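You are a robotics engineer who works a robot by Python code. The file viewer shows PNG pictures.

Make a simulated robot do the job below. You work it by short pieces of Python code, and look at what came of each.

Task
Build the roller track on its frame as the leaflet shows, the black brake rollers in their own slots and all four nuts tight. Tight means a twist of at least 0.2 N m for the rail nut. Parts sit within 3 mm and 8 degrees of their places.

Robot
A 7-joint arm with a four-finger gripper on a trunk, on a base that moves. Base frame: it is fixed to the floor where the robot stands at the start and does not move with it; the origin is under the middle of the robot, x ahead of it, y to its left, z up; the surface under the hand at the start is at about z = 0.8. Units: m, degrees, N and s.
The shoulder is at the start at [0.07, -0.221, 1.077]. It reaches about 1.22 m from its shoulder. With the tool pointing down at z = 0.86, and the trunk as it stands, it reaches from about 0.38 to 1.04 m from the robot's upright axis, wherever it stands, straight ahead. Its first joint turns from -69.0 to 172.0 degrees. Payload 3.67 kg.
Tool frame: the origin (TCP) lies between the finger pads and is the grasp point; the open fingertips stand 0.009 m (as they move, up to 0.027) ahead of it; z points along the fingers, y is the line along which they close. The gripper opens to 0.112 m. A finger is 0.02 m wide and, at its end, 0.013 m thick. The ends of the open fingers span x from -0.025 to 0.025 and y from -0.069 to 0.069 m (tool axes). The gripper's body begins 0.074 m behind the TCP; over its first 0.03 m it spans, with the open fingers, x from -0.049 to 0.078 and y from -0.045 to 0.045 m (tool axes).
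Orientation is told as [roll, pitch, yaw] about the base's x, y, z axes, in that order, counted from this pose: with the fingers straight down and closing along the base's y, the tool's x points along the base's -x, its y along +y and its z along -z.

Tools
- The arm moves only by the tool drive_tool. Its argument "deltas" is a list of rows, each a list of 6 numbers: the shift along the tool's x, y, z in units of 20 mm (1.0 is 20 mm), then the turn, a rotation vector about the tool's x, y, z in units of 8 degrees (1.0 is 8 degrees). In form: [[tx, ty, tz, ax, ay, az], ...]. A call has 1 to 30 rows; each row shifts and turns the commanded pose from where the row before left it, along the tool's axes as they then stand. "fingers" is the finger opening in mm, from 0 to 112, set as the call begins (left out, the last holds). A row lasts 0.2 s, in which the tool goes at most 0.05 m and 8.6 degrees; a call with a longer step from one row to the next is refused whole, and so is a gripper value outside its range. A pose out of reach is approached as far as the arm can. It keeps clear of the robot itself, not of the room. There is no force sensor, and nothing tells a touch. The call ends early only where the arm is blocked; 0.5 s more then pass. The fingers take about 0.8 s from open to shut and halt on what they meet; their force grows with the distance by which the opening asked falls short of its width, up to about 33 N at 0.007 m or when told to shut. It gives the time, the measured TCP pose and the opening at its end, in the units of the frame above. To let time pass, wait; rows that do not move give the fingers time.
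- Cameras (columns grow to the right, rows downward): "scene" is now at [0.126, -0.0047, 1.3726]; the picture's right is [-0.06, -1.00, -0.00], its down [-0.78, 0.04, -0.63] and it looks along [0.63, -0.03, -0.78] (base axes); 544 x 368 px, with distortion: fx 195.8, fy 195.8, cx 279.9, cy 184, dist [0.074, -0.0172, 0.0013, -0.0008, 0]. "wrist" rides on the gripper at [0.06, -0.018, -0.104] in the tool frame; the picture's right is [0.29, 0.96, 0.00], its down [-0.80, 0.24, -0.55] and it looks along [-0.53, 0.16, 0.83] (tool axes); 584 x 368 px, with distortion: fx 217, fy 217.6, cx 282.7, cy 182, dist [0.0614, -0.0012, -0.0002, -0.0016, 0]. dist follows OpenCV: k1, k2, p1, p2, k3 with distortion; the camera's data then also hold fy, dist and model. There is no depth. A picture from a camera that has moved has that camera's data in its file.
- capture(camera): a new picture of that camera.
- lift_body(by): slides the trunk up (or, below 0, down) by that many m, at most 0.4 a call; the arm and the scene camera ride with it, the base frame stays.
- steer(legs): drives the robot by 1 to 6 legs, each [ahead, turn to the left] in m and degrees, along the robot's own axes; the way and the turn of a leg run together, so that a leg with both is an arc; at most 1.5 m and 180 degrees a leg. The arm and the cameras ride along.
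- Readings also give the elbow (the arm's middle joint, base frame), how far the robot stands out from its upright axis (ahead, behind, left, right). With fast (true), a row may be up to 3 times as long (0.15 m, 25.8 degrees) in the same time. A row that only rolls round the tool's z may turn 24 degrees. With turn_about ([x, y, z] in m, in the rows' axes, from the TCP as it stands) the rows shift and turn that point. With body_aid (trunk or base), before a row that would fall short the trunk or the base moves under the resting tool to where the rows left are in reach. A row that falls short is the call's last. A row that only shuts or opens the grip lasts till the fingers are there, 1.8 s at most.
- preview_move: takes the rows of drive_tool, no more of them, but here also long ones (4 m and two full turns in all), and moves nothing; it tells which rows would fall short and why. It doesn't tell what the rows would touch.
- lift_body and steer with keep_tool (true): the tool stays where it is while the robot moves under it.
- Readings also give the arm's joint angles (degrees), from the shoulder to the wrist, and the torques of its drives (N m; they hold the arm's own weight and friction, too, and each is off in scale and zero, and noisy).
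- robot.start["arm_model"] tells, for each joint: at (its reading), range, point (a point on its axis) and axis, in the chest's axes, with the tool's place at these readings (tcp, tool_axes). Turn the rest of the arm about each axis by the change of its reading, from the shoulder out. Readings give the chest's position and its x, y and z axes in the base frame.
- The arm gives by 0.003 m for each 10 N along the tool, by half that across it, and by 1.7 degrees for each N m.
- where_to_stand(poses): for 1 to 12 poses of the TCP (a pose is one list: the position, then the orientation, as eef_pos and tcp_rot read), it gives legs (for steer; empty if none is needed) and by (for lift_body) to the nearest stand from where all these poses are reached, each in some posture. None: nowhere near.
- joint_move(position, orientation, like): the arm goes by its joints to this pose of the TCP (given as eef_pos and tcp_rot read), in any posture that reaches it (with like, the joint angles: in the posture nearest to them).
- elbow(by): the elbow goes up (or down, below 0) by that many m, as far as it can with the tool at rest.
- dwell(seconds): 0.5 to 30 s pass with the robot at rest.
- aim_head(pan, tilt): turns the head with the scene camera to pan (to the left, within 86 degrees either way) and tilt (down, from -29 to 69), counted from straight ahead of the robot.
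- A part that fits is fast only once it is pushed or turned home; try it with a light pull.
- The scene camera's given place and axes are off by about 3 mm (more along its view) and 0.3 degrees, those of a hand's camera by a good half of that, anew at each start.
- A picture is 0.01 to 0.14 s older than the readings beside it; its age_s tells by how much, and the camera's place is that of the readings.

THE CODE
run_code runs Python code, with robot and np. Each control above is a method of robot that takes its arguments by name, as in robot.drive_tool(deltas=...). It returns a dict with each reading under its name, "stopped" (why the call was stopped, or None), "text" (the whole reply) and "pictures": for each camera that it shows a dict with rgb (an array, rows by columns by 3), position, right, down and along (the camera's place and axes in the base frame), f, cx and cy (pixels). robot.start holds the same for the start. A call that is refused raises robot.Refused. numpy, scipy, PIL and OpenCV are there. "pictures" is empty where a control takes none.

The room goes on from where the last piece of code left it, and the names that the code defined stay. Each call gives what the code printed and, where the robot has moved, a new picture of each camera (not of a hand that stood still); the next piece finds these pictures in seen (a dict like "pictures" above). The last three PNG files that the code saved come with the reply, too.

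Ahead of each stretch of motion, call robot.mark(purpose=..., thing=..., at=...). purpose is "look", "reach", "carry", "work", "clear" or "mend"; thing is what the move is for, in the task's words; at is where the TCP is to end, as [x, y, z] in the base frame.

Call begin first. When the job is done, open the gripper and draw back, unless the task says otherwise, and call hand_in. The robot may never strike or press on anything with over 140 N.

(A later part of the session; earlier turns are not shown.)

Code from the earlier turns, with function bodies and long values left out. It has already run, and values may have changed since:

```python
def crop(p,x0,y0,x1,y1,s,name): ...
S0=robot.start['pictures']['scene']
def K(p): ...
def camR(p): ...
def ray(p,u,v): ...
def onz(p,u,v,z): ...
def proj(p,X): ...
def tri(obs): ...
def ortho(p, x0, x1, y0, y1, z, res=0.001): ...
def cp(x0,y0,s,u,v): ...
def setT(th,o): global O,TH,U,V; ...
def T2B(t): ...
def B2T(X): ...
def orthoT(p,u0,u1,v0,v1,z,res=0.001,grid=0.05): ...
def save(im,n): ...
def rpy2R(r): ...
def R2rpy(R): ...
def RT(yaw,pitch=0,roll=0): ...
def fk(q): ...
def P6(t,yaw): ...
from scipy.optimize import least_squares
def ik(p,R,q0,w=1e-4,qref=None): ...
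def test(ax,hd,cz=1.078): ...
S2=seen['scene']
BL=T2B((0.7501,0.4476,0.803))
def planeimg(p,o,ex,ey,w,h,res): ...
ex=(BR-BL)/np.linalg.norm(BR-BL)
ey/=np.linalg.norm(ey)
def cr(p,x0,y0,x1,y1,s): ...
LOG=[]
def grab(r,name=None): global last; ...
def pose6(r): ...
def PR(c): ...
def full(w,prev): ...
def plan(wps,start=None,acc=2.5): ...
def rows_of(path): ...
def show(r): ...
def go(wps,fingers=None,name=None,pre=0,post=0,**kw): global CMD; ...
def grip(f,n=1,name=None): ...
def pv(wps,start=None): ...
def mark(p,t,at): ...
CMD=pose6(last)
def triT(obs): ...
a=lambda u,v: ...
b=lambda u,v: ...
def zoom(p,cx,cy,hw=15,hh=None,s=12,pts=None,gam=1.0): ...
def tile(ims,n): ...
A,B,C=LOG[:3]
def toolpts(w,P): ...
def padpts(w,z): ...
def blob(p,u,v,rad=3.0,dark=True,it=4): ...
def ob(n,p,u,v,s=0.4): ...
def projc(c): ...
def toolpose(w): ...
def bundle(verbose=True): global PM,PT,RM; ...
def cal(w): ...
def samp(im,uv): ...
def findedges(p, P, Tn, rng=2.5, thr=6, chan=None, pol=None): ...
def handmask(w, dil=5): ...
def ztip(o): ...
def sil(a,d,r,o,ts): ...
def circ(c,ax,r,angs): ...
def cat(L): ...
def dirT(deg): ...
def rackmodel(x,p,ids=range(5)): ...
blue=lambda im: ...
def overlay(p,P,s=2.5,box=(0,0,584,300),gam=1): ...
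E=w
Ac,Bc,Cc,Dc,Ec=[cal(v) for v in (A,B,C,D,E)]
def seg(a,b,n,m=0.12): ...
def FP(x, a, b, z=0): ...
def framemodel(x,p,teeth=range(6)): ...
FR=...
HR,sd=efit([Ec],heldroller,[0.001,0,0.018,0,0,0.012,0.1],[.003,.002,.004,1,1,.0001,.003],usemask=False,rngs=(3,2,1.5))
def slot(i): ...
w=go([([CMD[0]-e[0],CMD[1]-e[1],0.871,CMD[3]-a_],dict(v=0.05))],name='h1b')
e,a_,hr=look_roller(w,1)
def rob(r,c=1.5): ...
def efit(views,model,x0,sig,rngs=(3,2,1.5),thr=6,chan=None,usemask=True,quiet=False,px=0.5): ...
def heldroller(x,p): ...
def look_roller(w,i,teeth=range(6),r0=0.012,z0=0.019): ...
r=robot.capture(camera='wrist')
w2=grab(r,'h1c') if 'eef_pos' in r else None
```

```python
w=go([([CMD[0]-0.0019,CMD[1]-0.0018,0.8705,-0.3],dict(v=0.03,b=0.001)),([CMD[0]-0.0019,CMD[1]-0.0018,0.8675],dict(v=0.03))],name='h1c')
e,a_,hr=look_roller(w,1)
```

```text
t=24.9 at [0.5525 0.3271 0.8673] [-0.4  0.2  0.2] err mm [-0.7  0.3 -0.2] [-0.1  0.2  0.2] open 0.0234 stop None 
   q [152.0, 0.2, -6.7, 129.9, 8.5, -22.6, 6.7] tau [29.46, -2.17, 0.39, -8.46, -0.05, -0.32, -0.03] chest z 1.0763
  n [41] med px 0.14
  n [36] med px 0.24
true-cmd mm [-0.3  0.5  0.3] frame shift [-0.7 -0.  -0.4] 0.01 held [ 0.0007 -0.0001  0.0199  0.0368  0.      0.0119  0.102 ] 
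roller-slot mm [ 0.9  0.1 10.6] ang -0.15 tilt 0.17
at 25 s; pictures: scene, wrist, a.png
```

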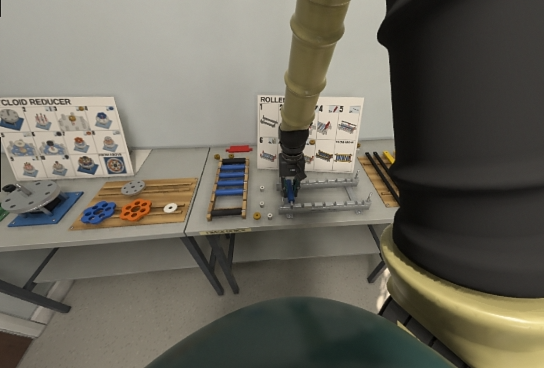

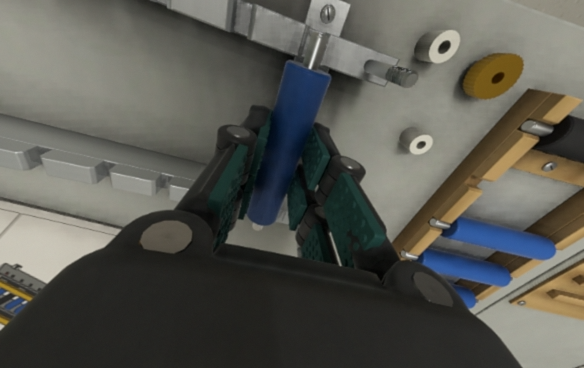

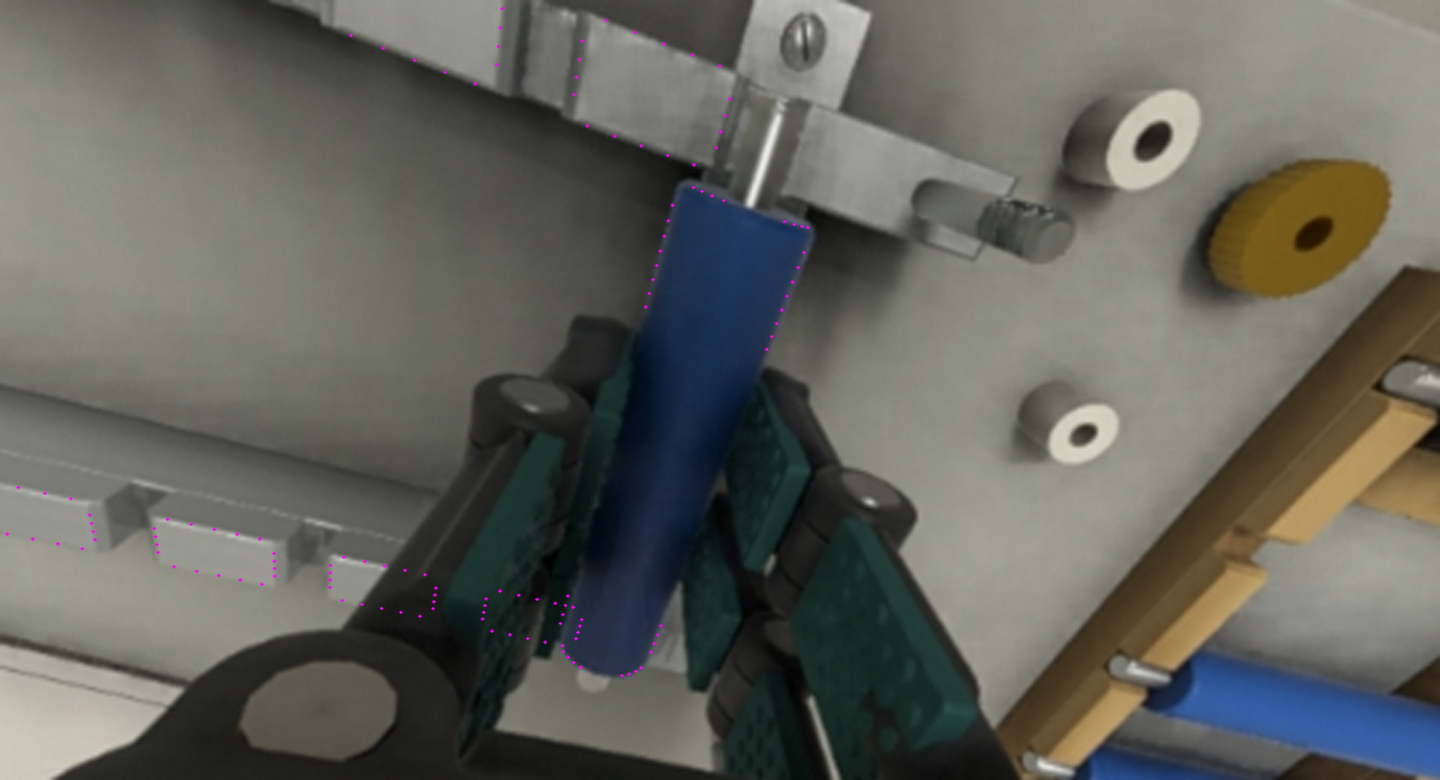

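```python
w=go([([CMD[0]-0.0008,CMD[1],0.866],dict(v=0.03,b=0.001)),([CMD[0]-0.0008,CMD[1],0.8505],dict(v=0.04))],name='s1')
e,a_,hr=look_roller(w,1)
assert abs(e[2])<0.009 and e[2]<-0.003
mark("clear","first blue roller",(0.552,0.327,0.93))
g=grip(28,name='o1')
e,a_,hr=look_roller(g,1,z0=0.021)
```

```text
t=26.0 at [0.5521 0.3272 0.8524] [-0.2  0.1  0.3] err mm [-0.3  0.4  1.9] [0.1 0.1 0.3] open 0.0234 stop None 
   q [150.2, 0.6, -6.4, 130.1, 8.6, -20.5, 6.5] tau [29.86, -2.52, -0.27, -7.85, -0.01, -0.31, 0.01] chest z 1.0763
  n [37] med px 0.16
  n [35] med px 0.28
true-cmd mm [-1.2  0.3  1. ] frame shift [0.3 0.9 0.6] 0.07 held [ 0.0008 -0.0001  0.0196 -0.0487  0.      0.0118  0.102 ] 
roller-slot mm [-0.6 -0.1 -5.5] ang 0.03 tilt 0.1
t=26.7 at [0.5522 0.3269 0.8522] [-0.3  0.2  0.2] err mm [-0.1  0.1  1.7] [0.  0.2 0.2] open 0.0281 stop None 
   q [150.2, 0.6, -6.5, 130.1, 8.6, -20.5, 6.5] tau [29.65, -2.49, -0.03, -8.28, 0.01, -0.29, -0.04] chest z 1.0763
  n [41] med px 0.19
  n [28] med px 0.14
true-cmd mm [-1.   0.   0.5] frame shift [0.4 0.9 0.8] 0.07 held [ 0.0009 -0.      0.022   0.3618  0.      0.0121  0.102 ] 
roller-slot mm [-0.6 -0.3 -8.3] ang -0.45 tilt 0.15
at 27 s; pictures: scene, wrist, a.png
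```

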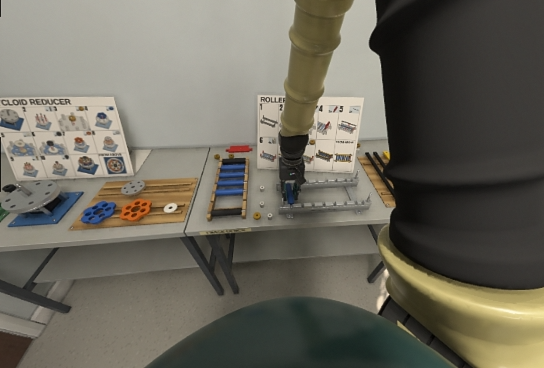

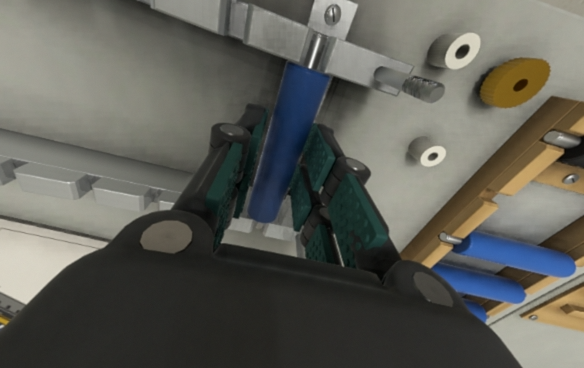

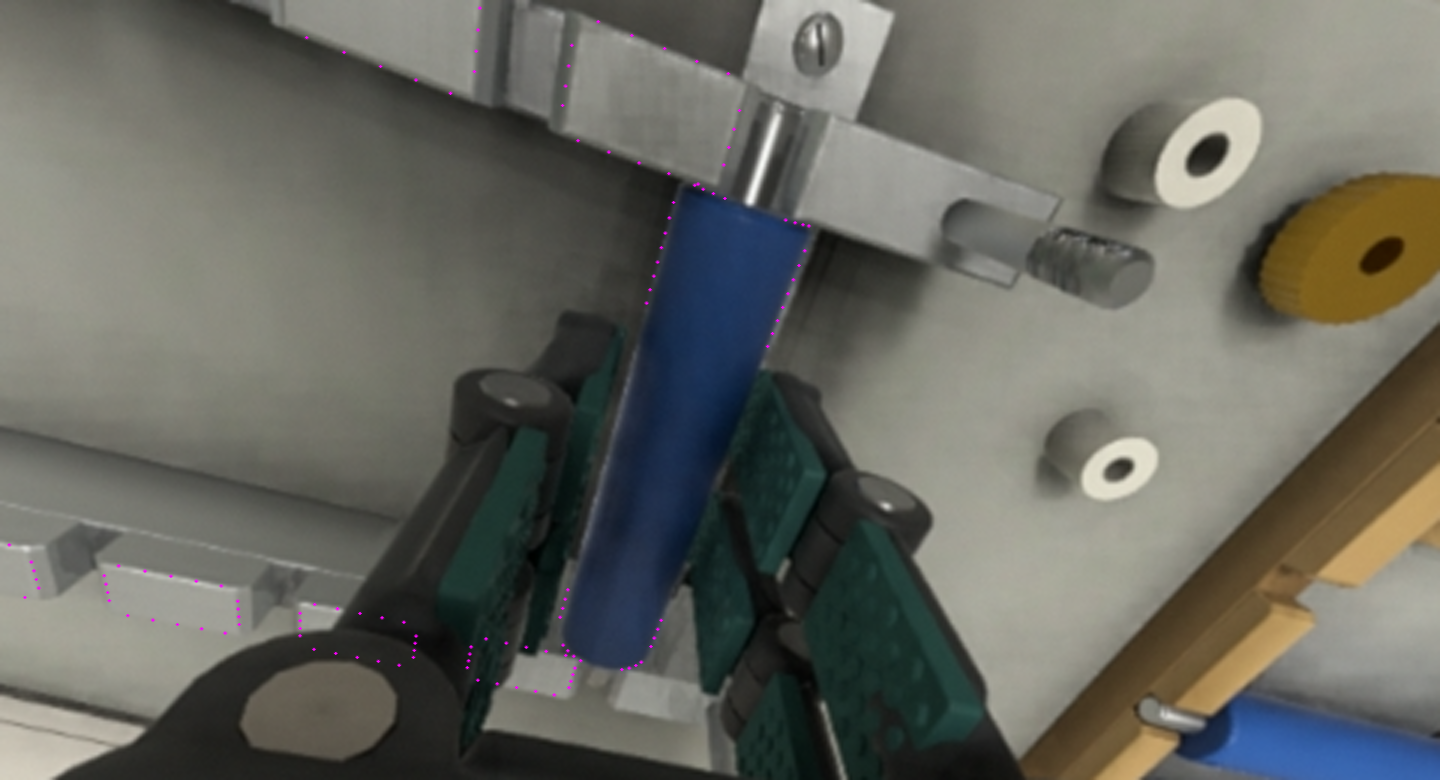

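```python
def fetch(u,v,name,yaw=89.6):
    mark("reach",name,(u,v,0.839))
    sg=np.sign(yaw)
    w=go([([CMD[0],CMD[1],0.915],dict(b=0.04)),([(CMD[0]+u)/2-0.01,0.45,0.925,50*sg],dict(b=0.06)),([u,v,0.905,yaw],dict(b=0.03)),[u,v,0.872,yaw]],name='over '+name)
    c=cal(w)
    def m(x,p):
        cc=T2B(x[:3]);d=dirT(90+x[3]);return cat([sil(cc,d,0.0119,p['position'],np.linspace(-0.042,0.042,22))]+[circ(cc+s*d*0.051,d,0.0119,np.linspace(40,140,7)) for s in(-1,1)])
    x,_=efit([c],m,[u,v,0.8175,-0.4],[.003,.003,.001,.5],rngs=(4,2.5,1.5));print('roller at',x)
    save(overlay(c,m(x,c)[0],2,(60,0,540,260)),'b.png')
    assert np.hypot(x[0]-u,x[1]-v)<0.004
    go([([u,v,0.8392],dict(v=0.08))],fingers=35,name='at '+name)
    g=grip(18,name='grip '+name);assert 0.022<g['opening']<0.025
def bring(i,name):
    s=slot(i)+[0.0011,-0.0001,0];mark("carry",name,(s[0],s[1],0.853))
    sg=np.sign(CMD[3])
    w=go([([CMD[0],CMD[1],0.90],dict(b=0.035,v=0.15)),([(CMD[0]+s[0])/2-0.01,0.44,0.948,42*sg],dict(b=0.06)),([s[0],min(s[1]+0.04,0.33),0.945,0],dict(b=0.025)),([s[0],s[1],0.91,-0.3],dict(b=0.015)),([s[0],s[1],0.8755,-0.3],dict(v=0.06))],name='hover '+name)
    return look_roller(w,i,z0=0.022,teeth=range(max(i-1,0),6) if i<5 else range(6))
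fetch(0.5944,0.5553,'second blue roller')
e,a_,hr=bring(2,'second blue roller')
```

```text
t=30.3 at [0.5935 0.5557 0.872 ] [89.5  0.1  0.2] err mm [-0.9  0.4  0. ] [-0.1  0.1  0.2] open 0.0281 stop None 
   q [142.5, 1.4, 18.7, 111.4, -21.7, -35.0, -36.8] tau [35.87, 4.76, 5.01, -9.59, -0.01, -0.17, -0.04] chest z 1.0763
  n [42] med px 0.11
roller at [ 0.5939  0.5534  0.8181 -0.2651]
t=31.4 at [0.5949 0.5557 0.8402] [89.5  0.1  0.2] err mm [0.5 0.4 1. ] [-0.1  0.1  0.2] open 0.035 stop None 
   q [139.8, 0.4, 17.9, 111.4, -22.3, -32.0, -36.4] tau [36.4, 3.9, 4.37, -9.01, -0.09, -0.18, -0.02] chest z 1.0763
t=32.5 at [0.5945 0.5557 0.8397] [89.6  0.  -0.2] err mm [0.1 0.4 0.5] [ 0.   0.  -0.2] open 0.0241 stop None 
   q [139.9, 0.1, 17.8, 111.6, -22.5, -31.5, -36.3] tau [36.0, 4.97, 3.93, -9.93, -0.18, -0.14, -0.1] chest z 1.0763
t=36.5 at [0.5513 0.2894 0.8741] [-0.5  0.1  0.1] err mm [-0.8  0.2 -1.4] [-0.2  0.1  0.1] open 0.0234 stop None 
   q [153.7, 2.7, -10.1, 131.2, 5.5, -22.6, 5.4] tau [28.68, -3.49, -0.07, -8.38, -0.12, -0.2, -0.12] chest z 1.0763
  n [48] med px 0.13
  n [35] med px 0.26
true-cmd mm [-1.4  0.   0.5] frame shift [-0.2  0.  -0.5] -0.04 held [ 0.0013 -0.0002  0.0222  0.3652  0.      0.0122  0.102 ] 
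roller-slot mm [-1.7 -0.3 16.4] ang -0.56 tilt 0.04
at 36 s; pictures: scene, wrist, b.png, a.png
```

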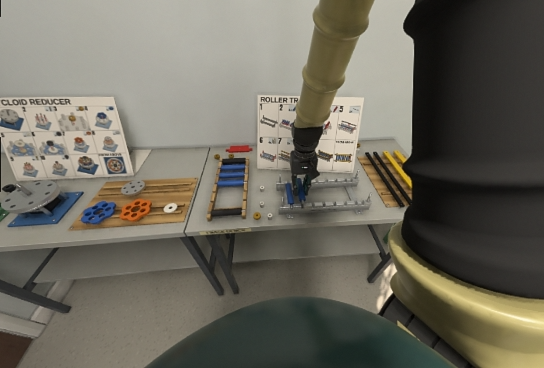

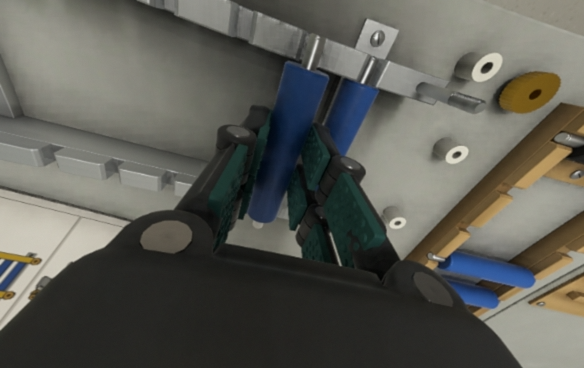

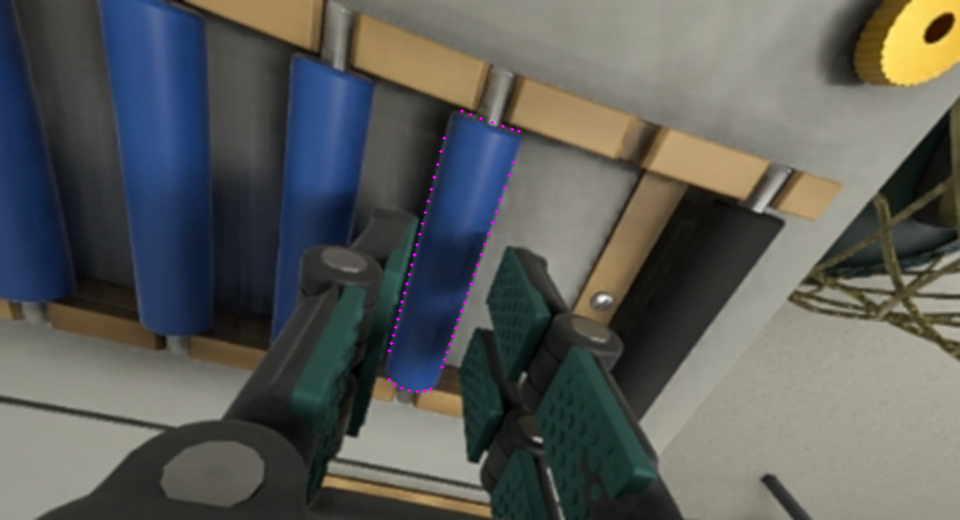

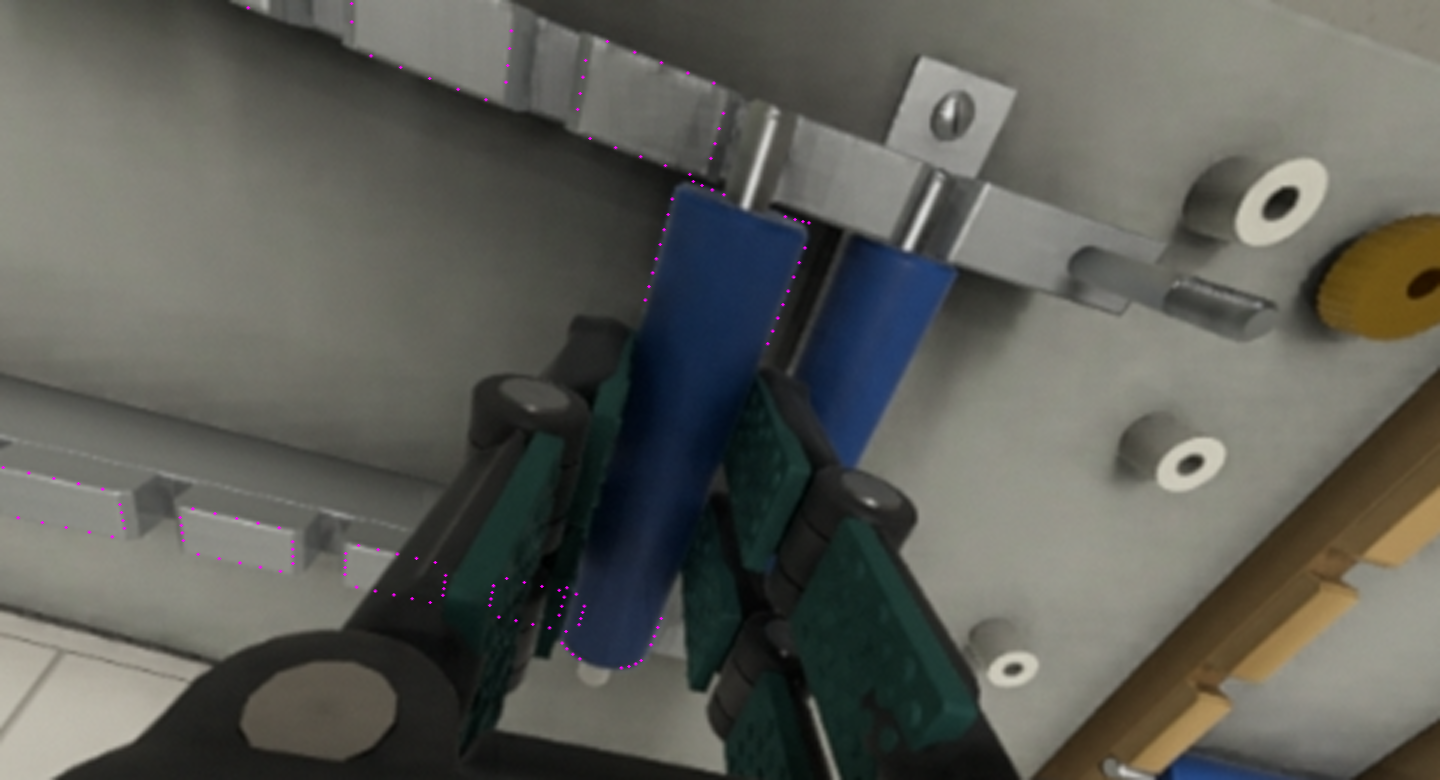

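```python
def held_fit(w,chan=None,z0=0.022,quiet=False):
    return efit([cal(w)],heldroller,[0.0,0,z0,0,0,0.012,0.102],[.003,.0005,.002,0.2,0,.0005,0],usemask=False,rngs=(4,2.5,1.5),chan=chan,quiet=quiet)[0]
for v in LOG:
    if v['name'] in('grip1','h1','h1b','h1c','s1','grip second blue roller','hover second blue roller'):
        print(v['name'],held_fit(v,None,0.02 if '1' in v['name'] else 0.022,True),held_fit(v,blue,0.02 if '1' in v['name'] else 0.022,True))
```

```text
grip1 [ 0.0007  0.0002  0.02   -0.0758  0.      0.0121  0.102 ] [0.0007 0.0002 0.0199 0.0614 0.     0.012  0.102 ]
h1 [0.0008 0.0002 0.0195 0.0837 0.     0.0116 0.102 ] [0.0007 0.0001 0.0199 0.0958 0.     0.0118 0.102 ]
h1b [ 0.0008 -0.0001  0.0199 -0.0017  0.      0.0119  0.102 ] [0.0006 0.0002 0.02   0.1101 0.     0.0118 0.102 ]
h1c [ 0.0007 -0.0001  0.0199  0.0144  0.      0.0119  0.102 ] [0.0006 0.0002 0.0199 0.1436 0.     0.0118 0.102 ]
s1 [ 0.0008 -0.0001  0.0197 -0.0327  0.      0.0118  0.102 ] [0.0006 0.0003 0.0201 0.152  0.     0.0117 0.102 ]
grip second blue roller [ 0.0016 -0.0002  0.0213 -0.2626  0.      0.0119  0.102 ] [ 0.      0.0002  0.0226 -0.1137  0.      0.0118  0.102 ]
hover second blue roller [ 0.0013 -0.0001  0.0221  0.1687  0.      0.0122  0.102 ] [-0.0001  0.0001  0.0232  0.0977  0.      0.012   0.102 ]
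at 36 s; pictures: none, as the robot has not moved
```

```python
def look_roller(w,i,teeth=range(6),z0=0.0225,chan=blue,hr=None):
    c=cal(w)
    fr,_=efit([c],lambda x,p:framemodel(x,p,teeth),FR,[.002,.002,.001,.3,0,0,0,0],rngs=(3,2,1.3),thr=5)
    if hr is None: hr=held_fit(w,chan,z0)
    cen=B2T(c['tcp']+c['R']@hr[:3]);d=B2T(c['R']@np.array([1,np.tan(np.radians(hr[3])),np.tan(np.radians(hr[4]))]))
    tgt=B2T(FP(fr,0,(4-i)*fr[6]));ang=np.degrees(np.arctan2(-d[1],-d[0]))
    print('true-cmd mm',np.round((B2T(c['tcp'])-(fr-FR)[:3]-w['cmd'][:3])*1000,1),'frame shift',np.round((fr-FR)[:3]*1000,1),round(fr[3]-FR[3],2),'held',hr,'\nroller-slot mm',np.round((cen-tgt)*1000,1),'ang',round(ang-fr[3],2))
    save(overlay(c,np.vstack([heldroller(hr,c)[0],framemodel(fr,c,teeth)[0]]),2.5,(60,0,540,260)),'a.png')
    return cen-tgt,ang-fr[3],hr
def seat(i,name,e,a_,zrel=-0.0045,chan=blue,op=27):
    u,v=CMD[0]-0.9*e[0],CMD[1]-0.9*e[1];z=CMD[2]-e[2]+zrel
    w=go([([u,v,CMD[2]-0.002,CMD[3]-0.6*a_],dict(v=0.03,b=0.001)),([u,v,z],dict(v=0.04))],name='seat '+name)
    e2,_,_=look_roller(w,i,chan=chan,teeth=range(min(i-1,3),6))
    assert e2[2]<zrel+0.0025 and abs(e2[0])<0.002
    mark("clear",name,(u,v,0.915))
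    g=grip(op,name='open '+name);look_roller(g,i,z0=0.026,chan=chan,teeth=range(min(i-1,3),6))
e,a_,hr=look_roller(LOG[-1],2,teeth=range(1,6))
seat(2,'second blue roller',e,a_)
```

```text
n [48] med px 0.13
  n [36] med px 0.09
true-cmd mm [-1.4  0.   0.5] frame shift [-0.2  0.  -0.5] -0.04 held [-0.0001  0.0001  0.0233  0.1066  0.      0.012   0.102 ] 
roller-slot mm [-0.3  0.1 15.3] ang -0.3
t=37.5 at [0.5519 0.2896 0.8572] [-0.3  0.1  0.1] err mm [-0.4  0.5  1.5] [-0.2  0.1  0.1] open 0.0234 stop None 
   q [151.5, 3.3, -9.8, 131.1, 5.5, -20.3, 5.3] tau [28.81, -3.84, -0.09, -8.27, -0.08, -0.2, -0.02] chest z 1.0763
  n [40] med px 0.19
  n [36] med px 0.12
true-cmd mm [-1.2  0.1  0.4] frame shift [-0.6  0.3  0.9] 0.08 held [-0.0001  0.0001  0.0232  0.052   0.      0.0119  0.102 ] 
roller-slot mm [ 0.3  0.1 -4.5] ang -0.21
t=38.0 at [0.5525 0.2889 0.8558] [-0.3  0.2  0.1] err mm [ 0.2 -0.3  0.1] [-0.2  0.2  0.1] open 0.0264 stop None 
   q [151.5, 3.3, -9.8, 131.2, 5.5, -20.2, 5.3] tau [28.69, -4.68, 0.22, -8.12, -0.05, -0.34, 0.0] chest z 1.0763
  n [42] med px 0.19
  n [40] med px 0.12
true-cmd mm [-1.8  0.1  0.2] frame shift [ 1.  -0.2  0.6] 0.11 held [-0.0001  0.0005  0.0271  0.0827  0.      0.0117  0.102 ] 
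roller-slot mm [-0.3  0.5 -8.6] ang -0.28
at 38 s; pictures: scene, wrist, a.png
```

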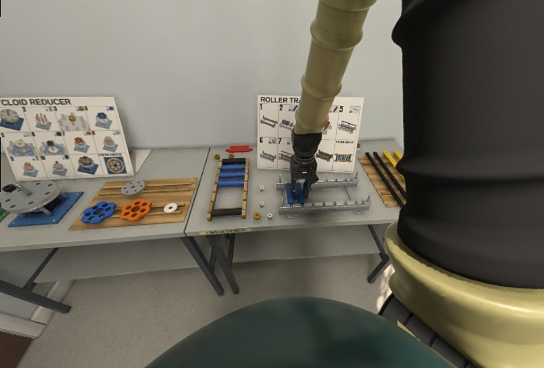

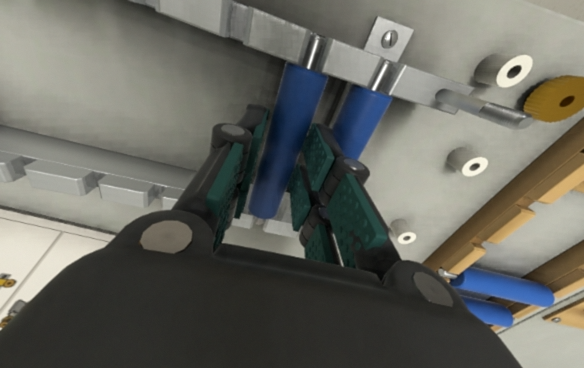

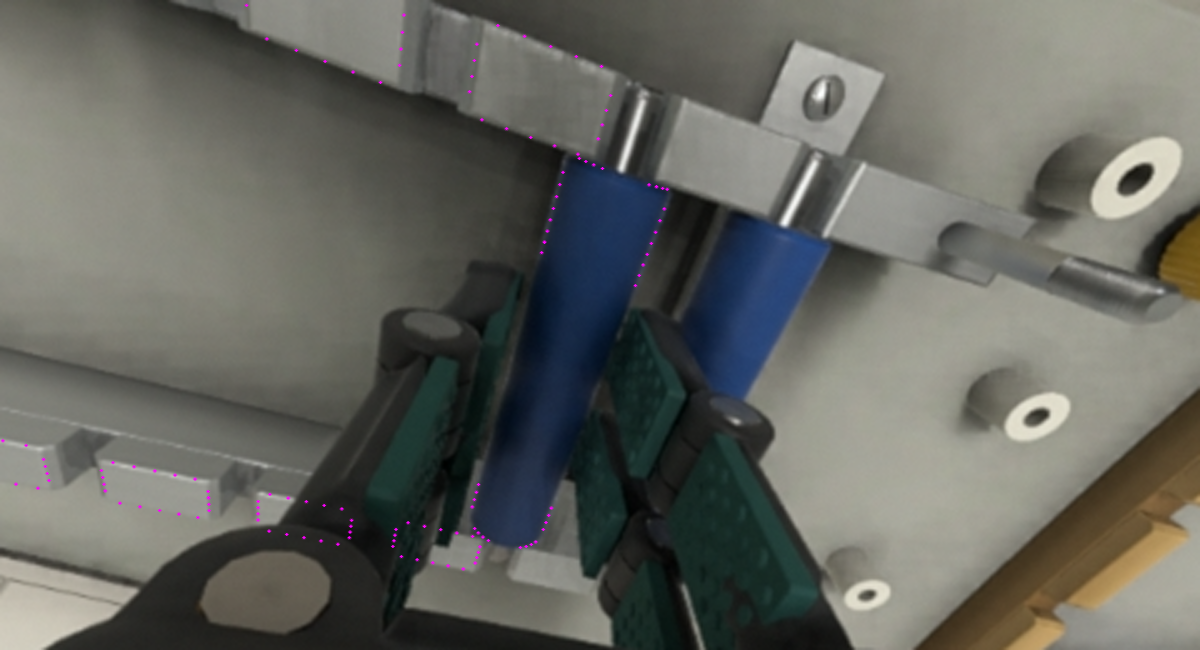

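```python
def bring(i,name,chan=blue):
    s=slot(i)+[0.0013,-0.0001,0];mark("carry",name,(s[0],s[1],0.856))
    sg=np.sign(CMD[3])
    w=go([([CMD[0],CMD[1],0.90],dict(b=0.035,v=0.15)),([s[0]+0.25*(CMD[0]-s[0]),0.47,0.948,45*sg],dict(b=0.06)),([s[0],min(s[1]+0.04,0.33),0.945,0],dict(b=0.025)),([s[0],s[1],0.91,-0.15],dict(b=0.015)),([s[0],s[1],0.8755,-0.15],dict(v=0.06))],name='hover '+name)
    return look_roller(w,i,teeth=range(min(i-1,3),6),chan=chan)
def fetch(u,v,name,yaw=89.6,chan=blue):
    mark("reach",name,(u,v,0.839))
    sg=np.sign(yaw)
    w=go([([CMD[0],CMD[1],0.915],dict(b=0.04)),([CMD[0]+0.25*(u-CMD[0]),0.47,0.925,50*sg],dict(b=0.06)),([u,v,0.905,yaw],dict(b=0.03)),[u,v,0.872,yaw]],name='over '+name)
    c=cal(w)
    def m(x,p):
        cc=T2B(x[:3]);d=dirT(90+x[3]);return cat([sil(cc,d,0.0119,p['position'],np.linspace(-0.042,0.042,22))]+[circ(cc+s*d*0.051,d,0.0119,np.linspace(40,140,7)) for s in(-1,1)])
    x,_=efit([c],m,[u,v,0.8175,-0.4],[.003,.003,.001,.5],rngs=(4,2.5,1.5),chan=chan);print('roller at',x)
    save(overlay(c,m(x,c)[0],2,(60,0,540,260)),'b.png')
    assert np.hypot(x[0]-u,x[1]-v)<0.003
    go([([u,v,0.839],dict(v=0.08))],fingers=35,name='at '+name)
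    g=grip(18,name='grip '+name);assert 0.022<g['opening']<0.025
n='third blue roller'
fetch(0.6424,0.555,n)
e,a_,hr=bring(3,n)
assert np.abs(e[:2]).max()<0.002 and abs(a_)<0.8 and abs(hr[2]-0.0225)<0.002
seat(3,n,e,a_)
```

```text
t=41.4 at [0.6438 0.5546 0.8728] [89.4 -0.1  0.2] err mm [ 1.4 -0.4  0.8] [-0.2 -0.1  0.2] open 0.0264 stop None 
   q [139.6, 3.1, 17.7, 105.4, -22.0, -38.4, -39.7] tau [38.03, 3.2, 5.7, -10.27, -0.09, -0.23, -0.03] chest z 1.0764
  n [44] med px 0.16
roller at [ 0.6423  0.5551  0.8171 -0.2703]
t=42.5 at [0.6418 0.5545 0.8411] [89.4 -0.1  0.2] err mm [-0.6 -0.5  2.1] [-0.2 -0.1  0.2] open 0.0349 stop None 
   q [137.1, 2.2, 17.0, 105.4, -22.5, -35.5, -39.3] tau [38.56, 2.57, 4.87, -9.85, -0.09, -0.18, -0.04] chest z 1.0764
t=43.6 at [0.6421 0.5543 0.8394] [89.8 -0.2  0. ] err mm [-0.3 -0.7  0.4] [ 0.2 -0.2  0. ] open 0.0239 stop None 
   q [137.1, 2.1, 16.9, 105.6, -22.7, -35.2, -39.4] tau [38.56, 3.81, 3.64, -11.44, -0.4, 0.22, -0.12] chest z 1.0764
t=47.7 at [0.5517 0.2508 0.8777] [-0.2  0.   0. ] err mm [-0.4 -0.5  2.2] [-0.1  0.   0. ] open 0.0239 stop None 
   q [154.6, 5.4, -13.8, 131.8, 3.1, -22.3, 2.7] tau [27.86, -6.92, 0.98, -8.14, 0.0, -0.19, -0.02] chest z 1.0764
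  n [36] med px 0.11
  n [36] med px 0.12
true-cmd mm [-0.8 -0.7  1.4] frame shift [-0.3  0.2  1.3] -0.01 held [-0.0005  0.0002  0.0237  0.1679  0.      0.012   0.102 ] 
roller-slot mm [ 1.  -0.7 15.9] ang -0.04
t=48.8 at [0.551  0.2525 0.8579] [-0.1  0.   0. ] err mm [-0.2  0.7  2.8] [0. 0. 0.] open 0.0239 stop None 
   q [152.3, 6.0, -13.4, 132.1, 3.2, -19.7, 2.7] tau [27.87, -6.03, 0.5, -8.04, -0.09, -0.13, -0.13] chest z 1.0764
  n [39] med px 0.17
  n [36] med px 0.14
true-cmd mm [-1.8 -0.3  1.2] frame shift [0.5 0.8 1.4] 0.05 held [-0.0006  0.0002  0.025   0.2068  0.      0.0118  0.102 ] 
roller-slot mm [-0.8  0.4 -6. ] ang -0.07
t=49.6 at [0.5499 0.2528 0.8563] [-0.1  0.   0. ] err mm [-1.3  1.   1.2] [0. 0. 0.] open 0.0266 stop None 
   q [152.2, 5.9, -13.3, 132.0, 3.3, -19.7, 2.8] tau [28.11, -6.01, 0.86, -7.81, -0.02, -0.24, -0.03] chest z 1.0764
  n [47] med px 0.21
  n [37] med px 0.23
true-cmd mm [-1.1  0.1  0.2] frame shift [-0.2  0.9  0.6] -0.1 held [-0.0004 -0.0007  0.0274  0.1939  0.      0.0117  0.102 ] 
roller-slot mm [-0.4 -0.1 -9.3] ang 0.07
at 50 s; pictures: scene, wrist, b.png, a.png
```

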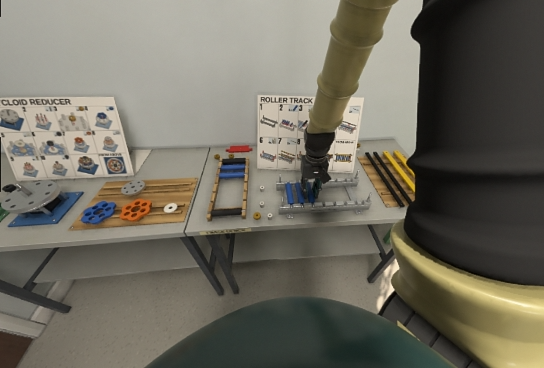

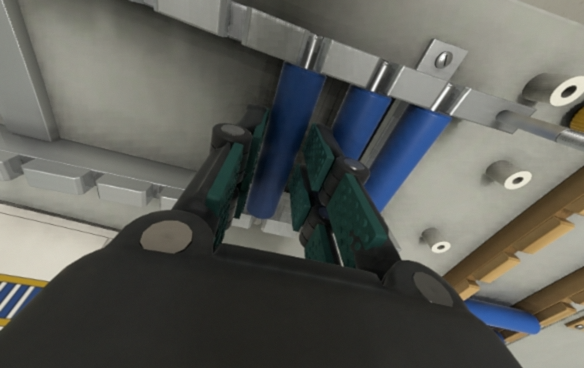

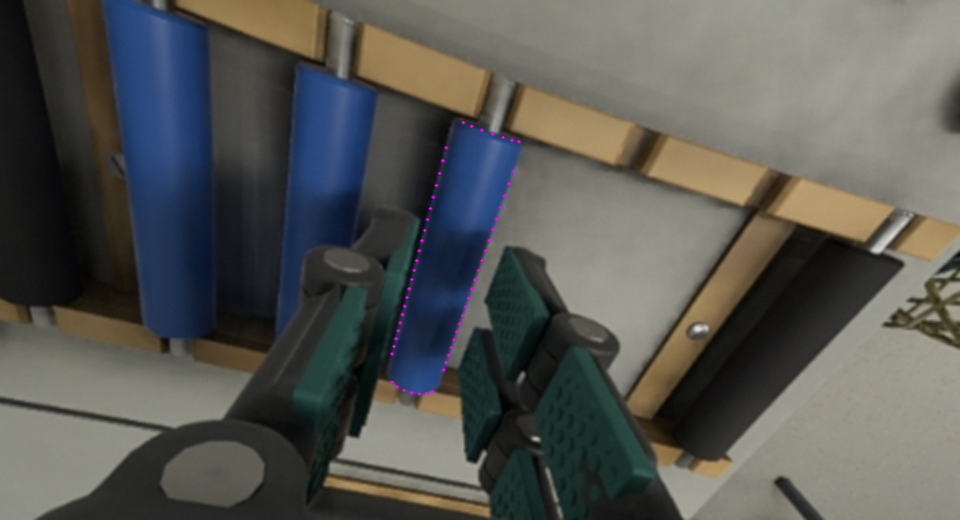

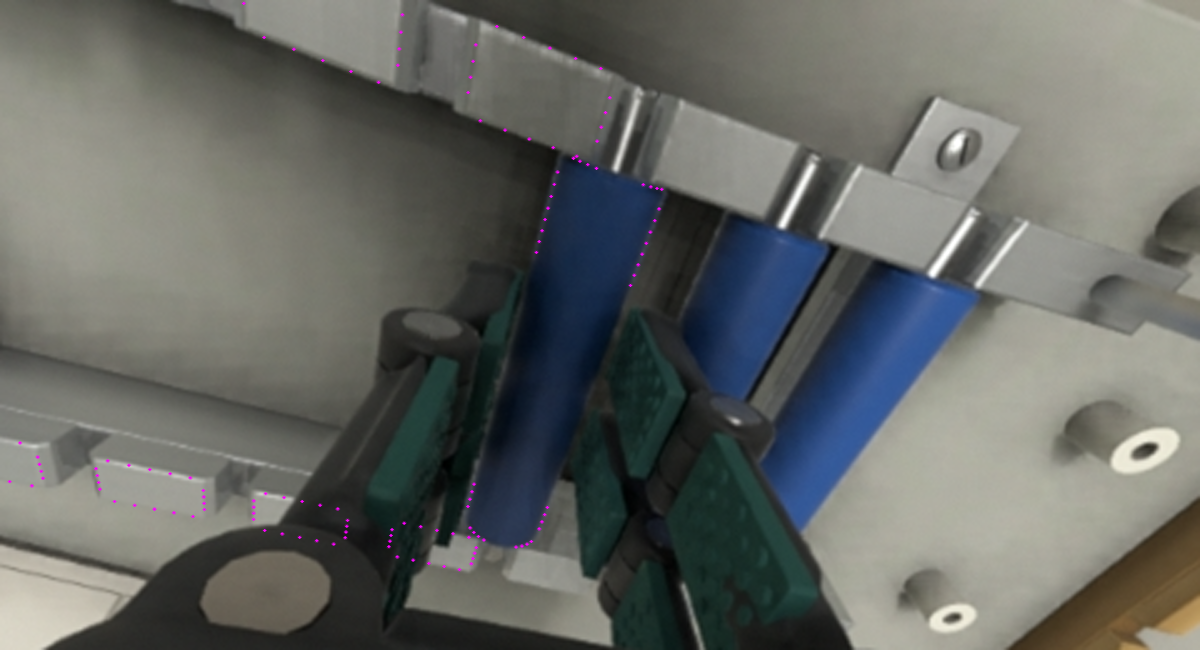

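```python
def fetch(u,v,name,yaw=89.6,chan=blue,zg=0.8373):
    mark("reach",name,(u,v,zg))
    sg=np.sign(yaw)
    w=go([([CMD[0],CMD[1],0.915],dict(b=0.04)),([CMD[0]+0.25*(u-CMD[0]),0.47,0.925,50*sg],dict(b=0.06)),([u,v,0.905,yaw],dict(b=0.03)),[u,v,0.872,yaw]],name='over '+name)
    c=cal(w)
    def m(x,p):
        cc=T2B(x[:3]);d=dirT(90+x[3]);return cat([sil(cc,d,0.0119,p['position'],np.linspace(-0.042,0.042,22))]+[circ(cc+s*d*0.051,d,0.0119,np.linspace(40,140,7)) for s in(-1,1)])
    x,_=efit([c],m,[u,v,0.8175,-0.4],[.003,.003,.001,.5],rngs=(4,2.5,1.5),chan=chan);print('roller at',x)
    save(overlay(c,m(x,c)[0],2,(60,0,540,260)),'b.png')
    assert np.hypot(x[0]-u,x[1]-v)<0.003
    go([([u,v,zg],dict(v=0.08))],fingers=35,name='at '+name)
    g=grip(18,name='grip '+name);assert 0.022<g['opening']<0.025
n='fourth blue roller'
fetch(0.6903,0.5548,n)
e,a_,hr=bring(4,n)
assert np.abs(e[:2]).max()<0.002 and abs(a_)<0.8 and abs(hr[2]-0.0215)<0.0025
seat(4,n,e,a_,zrel=-0.004)
```

```text
t=53.2 at [0.6919 0.5555 0.8741] [89.2 -0.   0.2] err mm [1.6 0.7 2.1] [-0.4 -0.   0.2] open 0.0273 stop None 
   q [136.5, 4.7, 17.5, 98.9, -23.0, -42.1, -41.7] tau [39.96, 1.88, 5.89, -10.44, -0.01, -0.15, -0.01] chest z 1.0763
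  n [45] med px 0.09
roller at [ 0.6902  0.5553  0.8175 -0.3401]
t=54.2 at [0.6898 0.5552 0.8388] [89.1  0.   0.2] err mm [-0.5  0.4  1.5] [-0.5  0.   0.2] open 0.0352 stop None 
   q [133.9, 3.9, 16.8, 99.0, -23.5, -39.2, -41.2] tau [40.34, 1.75, 5.55, -10.19, -0.07, -0.17, -0.04] chest z 1.0764
t=55.2 at [0.6895 0.555  0.8391] [89.5  0.2  0.3] err mm [-0.8  0.2  1.8] [-0.1  0.2  0.3] open 0.0239 stop None 
   q [133.9, 3.9, 16.9, 99.0, -23.6, -39.3, -41.4] tau [40.49, 2.33, 4.99, -10.18, -0.15, -0.09, 0.03] chest z 1.0764
t=59.3 at [0.5497 0.2131 0.875 ] [-0.3  0.   0.2] err mm [-2.3 -0.1 -0.5] [-0.2  0.   0.2] open 0.0235 stop None 
   q [155.5, 8.4, -17.4, 132.1, 0.0, -22.1, 1.1] tau [27.12, -9.49, 1.33, -8.66, 0.02, -0.25, -0.09] chest z 1.0764
  n [24] med px 0.2
  n [36] med px 0.13
true-cmd mm [-1.6  0.2  1.2] frame shift [-0.7 -0.1 -1. ] -0.0 held [-0.0004  0.0001  0.0224  0.1491  0.      0.0119  0.102 ] 
roller-slot mm [ 0.1  0.3 17. ] ang -0.11
t=60.6 at [0.5515 0.2125 0.855 ] [-0.2  0.2  0.2] err mm [-0.4 -0.4  0.5] [-0.1  0.2  0.2] open 0.0235 stop None 
   q [153.1, 9.2, -17.1, 132.2, 0.1, -19.6, 1.1] tau [27.17, -8.68, 0.51, -8.02, -0.12, -0.2, -0.09] chest z 1.0764
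  n [30] med px 0.15
  n [36] med px 0.2
true-cmd mm [-1.2  0.4 -0. ] frame shift [0.6 0.3 1.4] -0.04 held [-0.0004  0.0002  0.0223  0.0676  0.      0.0118  0.102 ] 
roller-slot mm [ 0.3  0.2 -5.2] ang 0.05
t=61.5 at [0.5519 0.2121 0.8546] [-0.4  0.2  0.3] err mm [ 0.  -0.8  0.1] [-0.3  0.2  0.3] open 0.0265 stop None 
   q [153.1, 9.2, -17.1, 132.1, 0.1, -19.7, 1.1] tau [27.02, -8.68, 0.97, -7.98, -0.08, -0.3, -0.09] chest z 1.0764
  n [27] med px 0.15
  n [40] med px 0.17
true-cmd mm [-0.7 -0.1  0.5] frame shift [0.5 0.4 0.5] 0.08 held [-0.0004  0.0003  0.0268  0.11    0.      0.0117  0.102 ] 
roller-slot mm [ 0.8 -0.  -9.1] ang -0.25
at 62 s; pictures: scene, wrist, b.png, a.png
```

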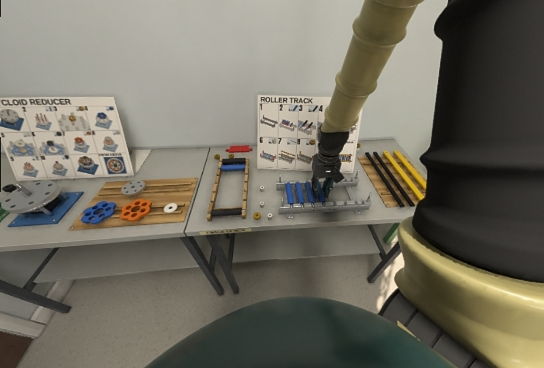

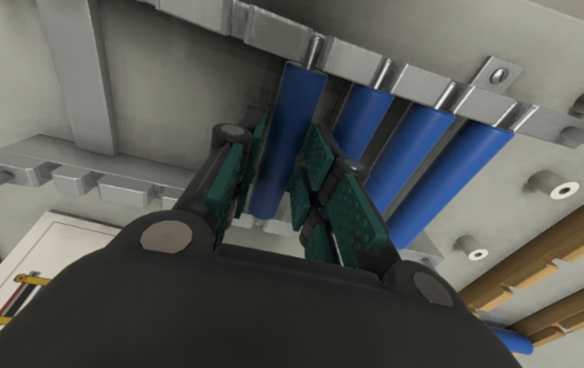

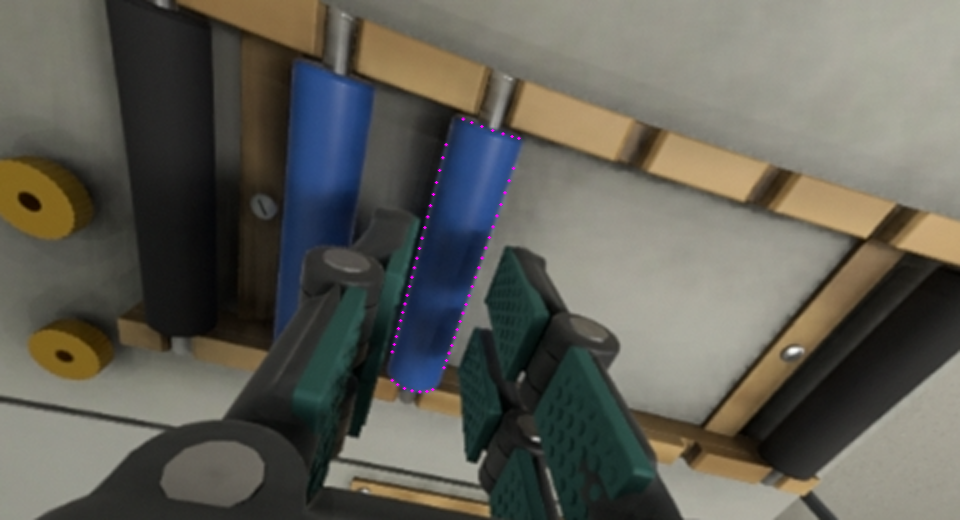

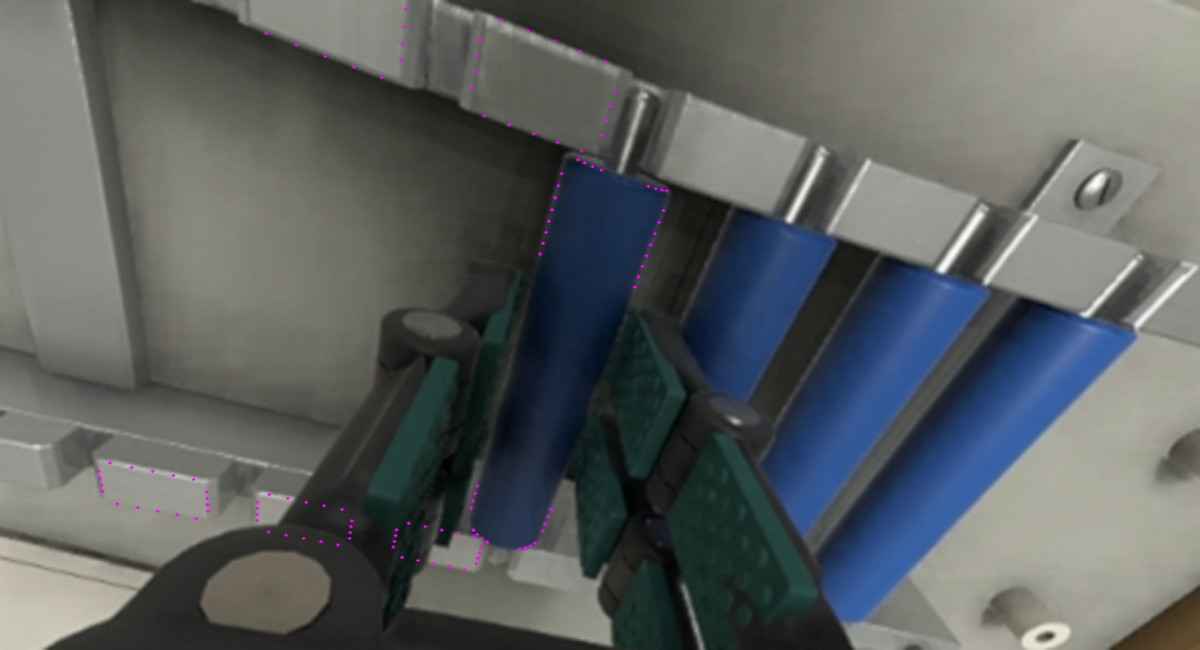

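```python
ims=[]
for v in LOG:
    if v['name'] in('w2','frame1','hover fourth blue roller','hover third blue roller'):
        ims.append(planeimg(cal(v),BL+0.245*ex+0.02*ey,ex,ey,0.18,0.09,0.00025))
ims.append(planeimg(S2,BL+0.245*ex+0.02*ey,ex,ey,0.18,0.09,0.00025));ims.append(planeimg(S0,BL+0.245*ex+0.02*ey,ex,ey,0.18,0.09,0.00025))
save(tile(ims,2),'a.png')
save(planeimg(cal(B),BL-0.01*ex-0.01*ey,ex,ey,0.44,0.32,0.0003),'b.png')
```

```text
at 62 s; pictures: a.png, b.png
```

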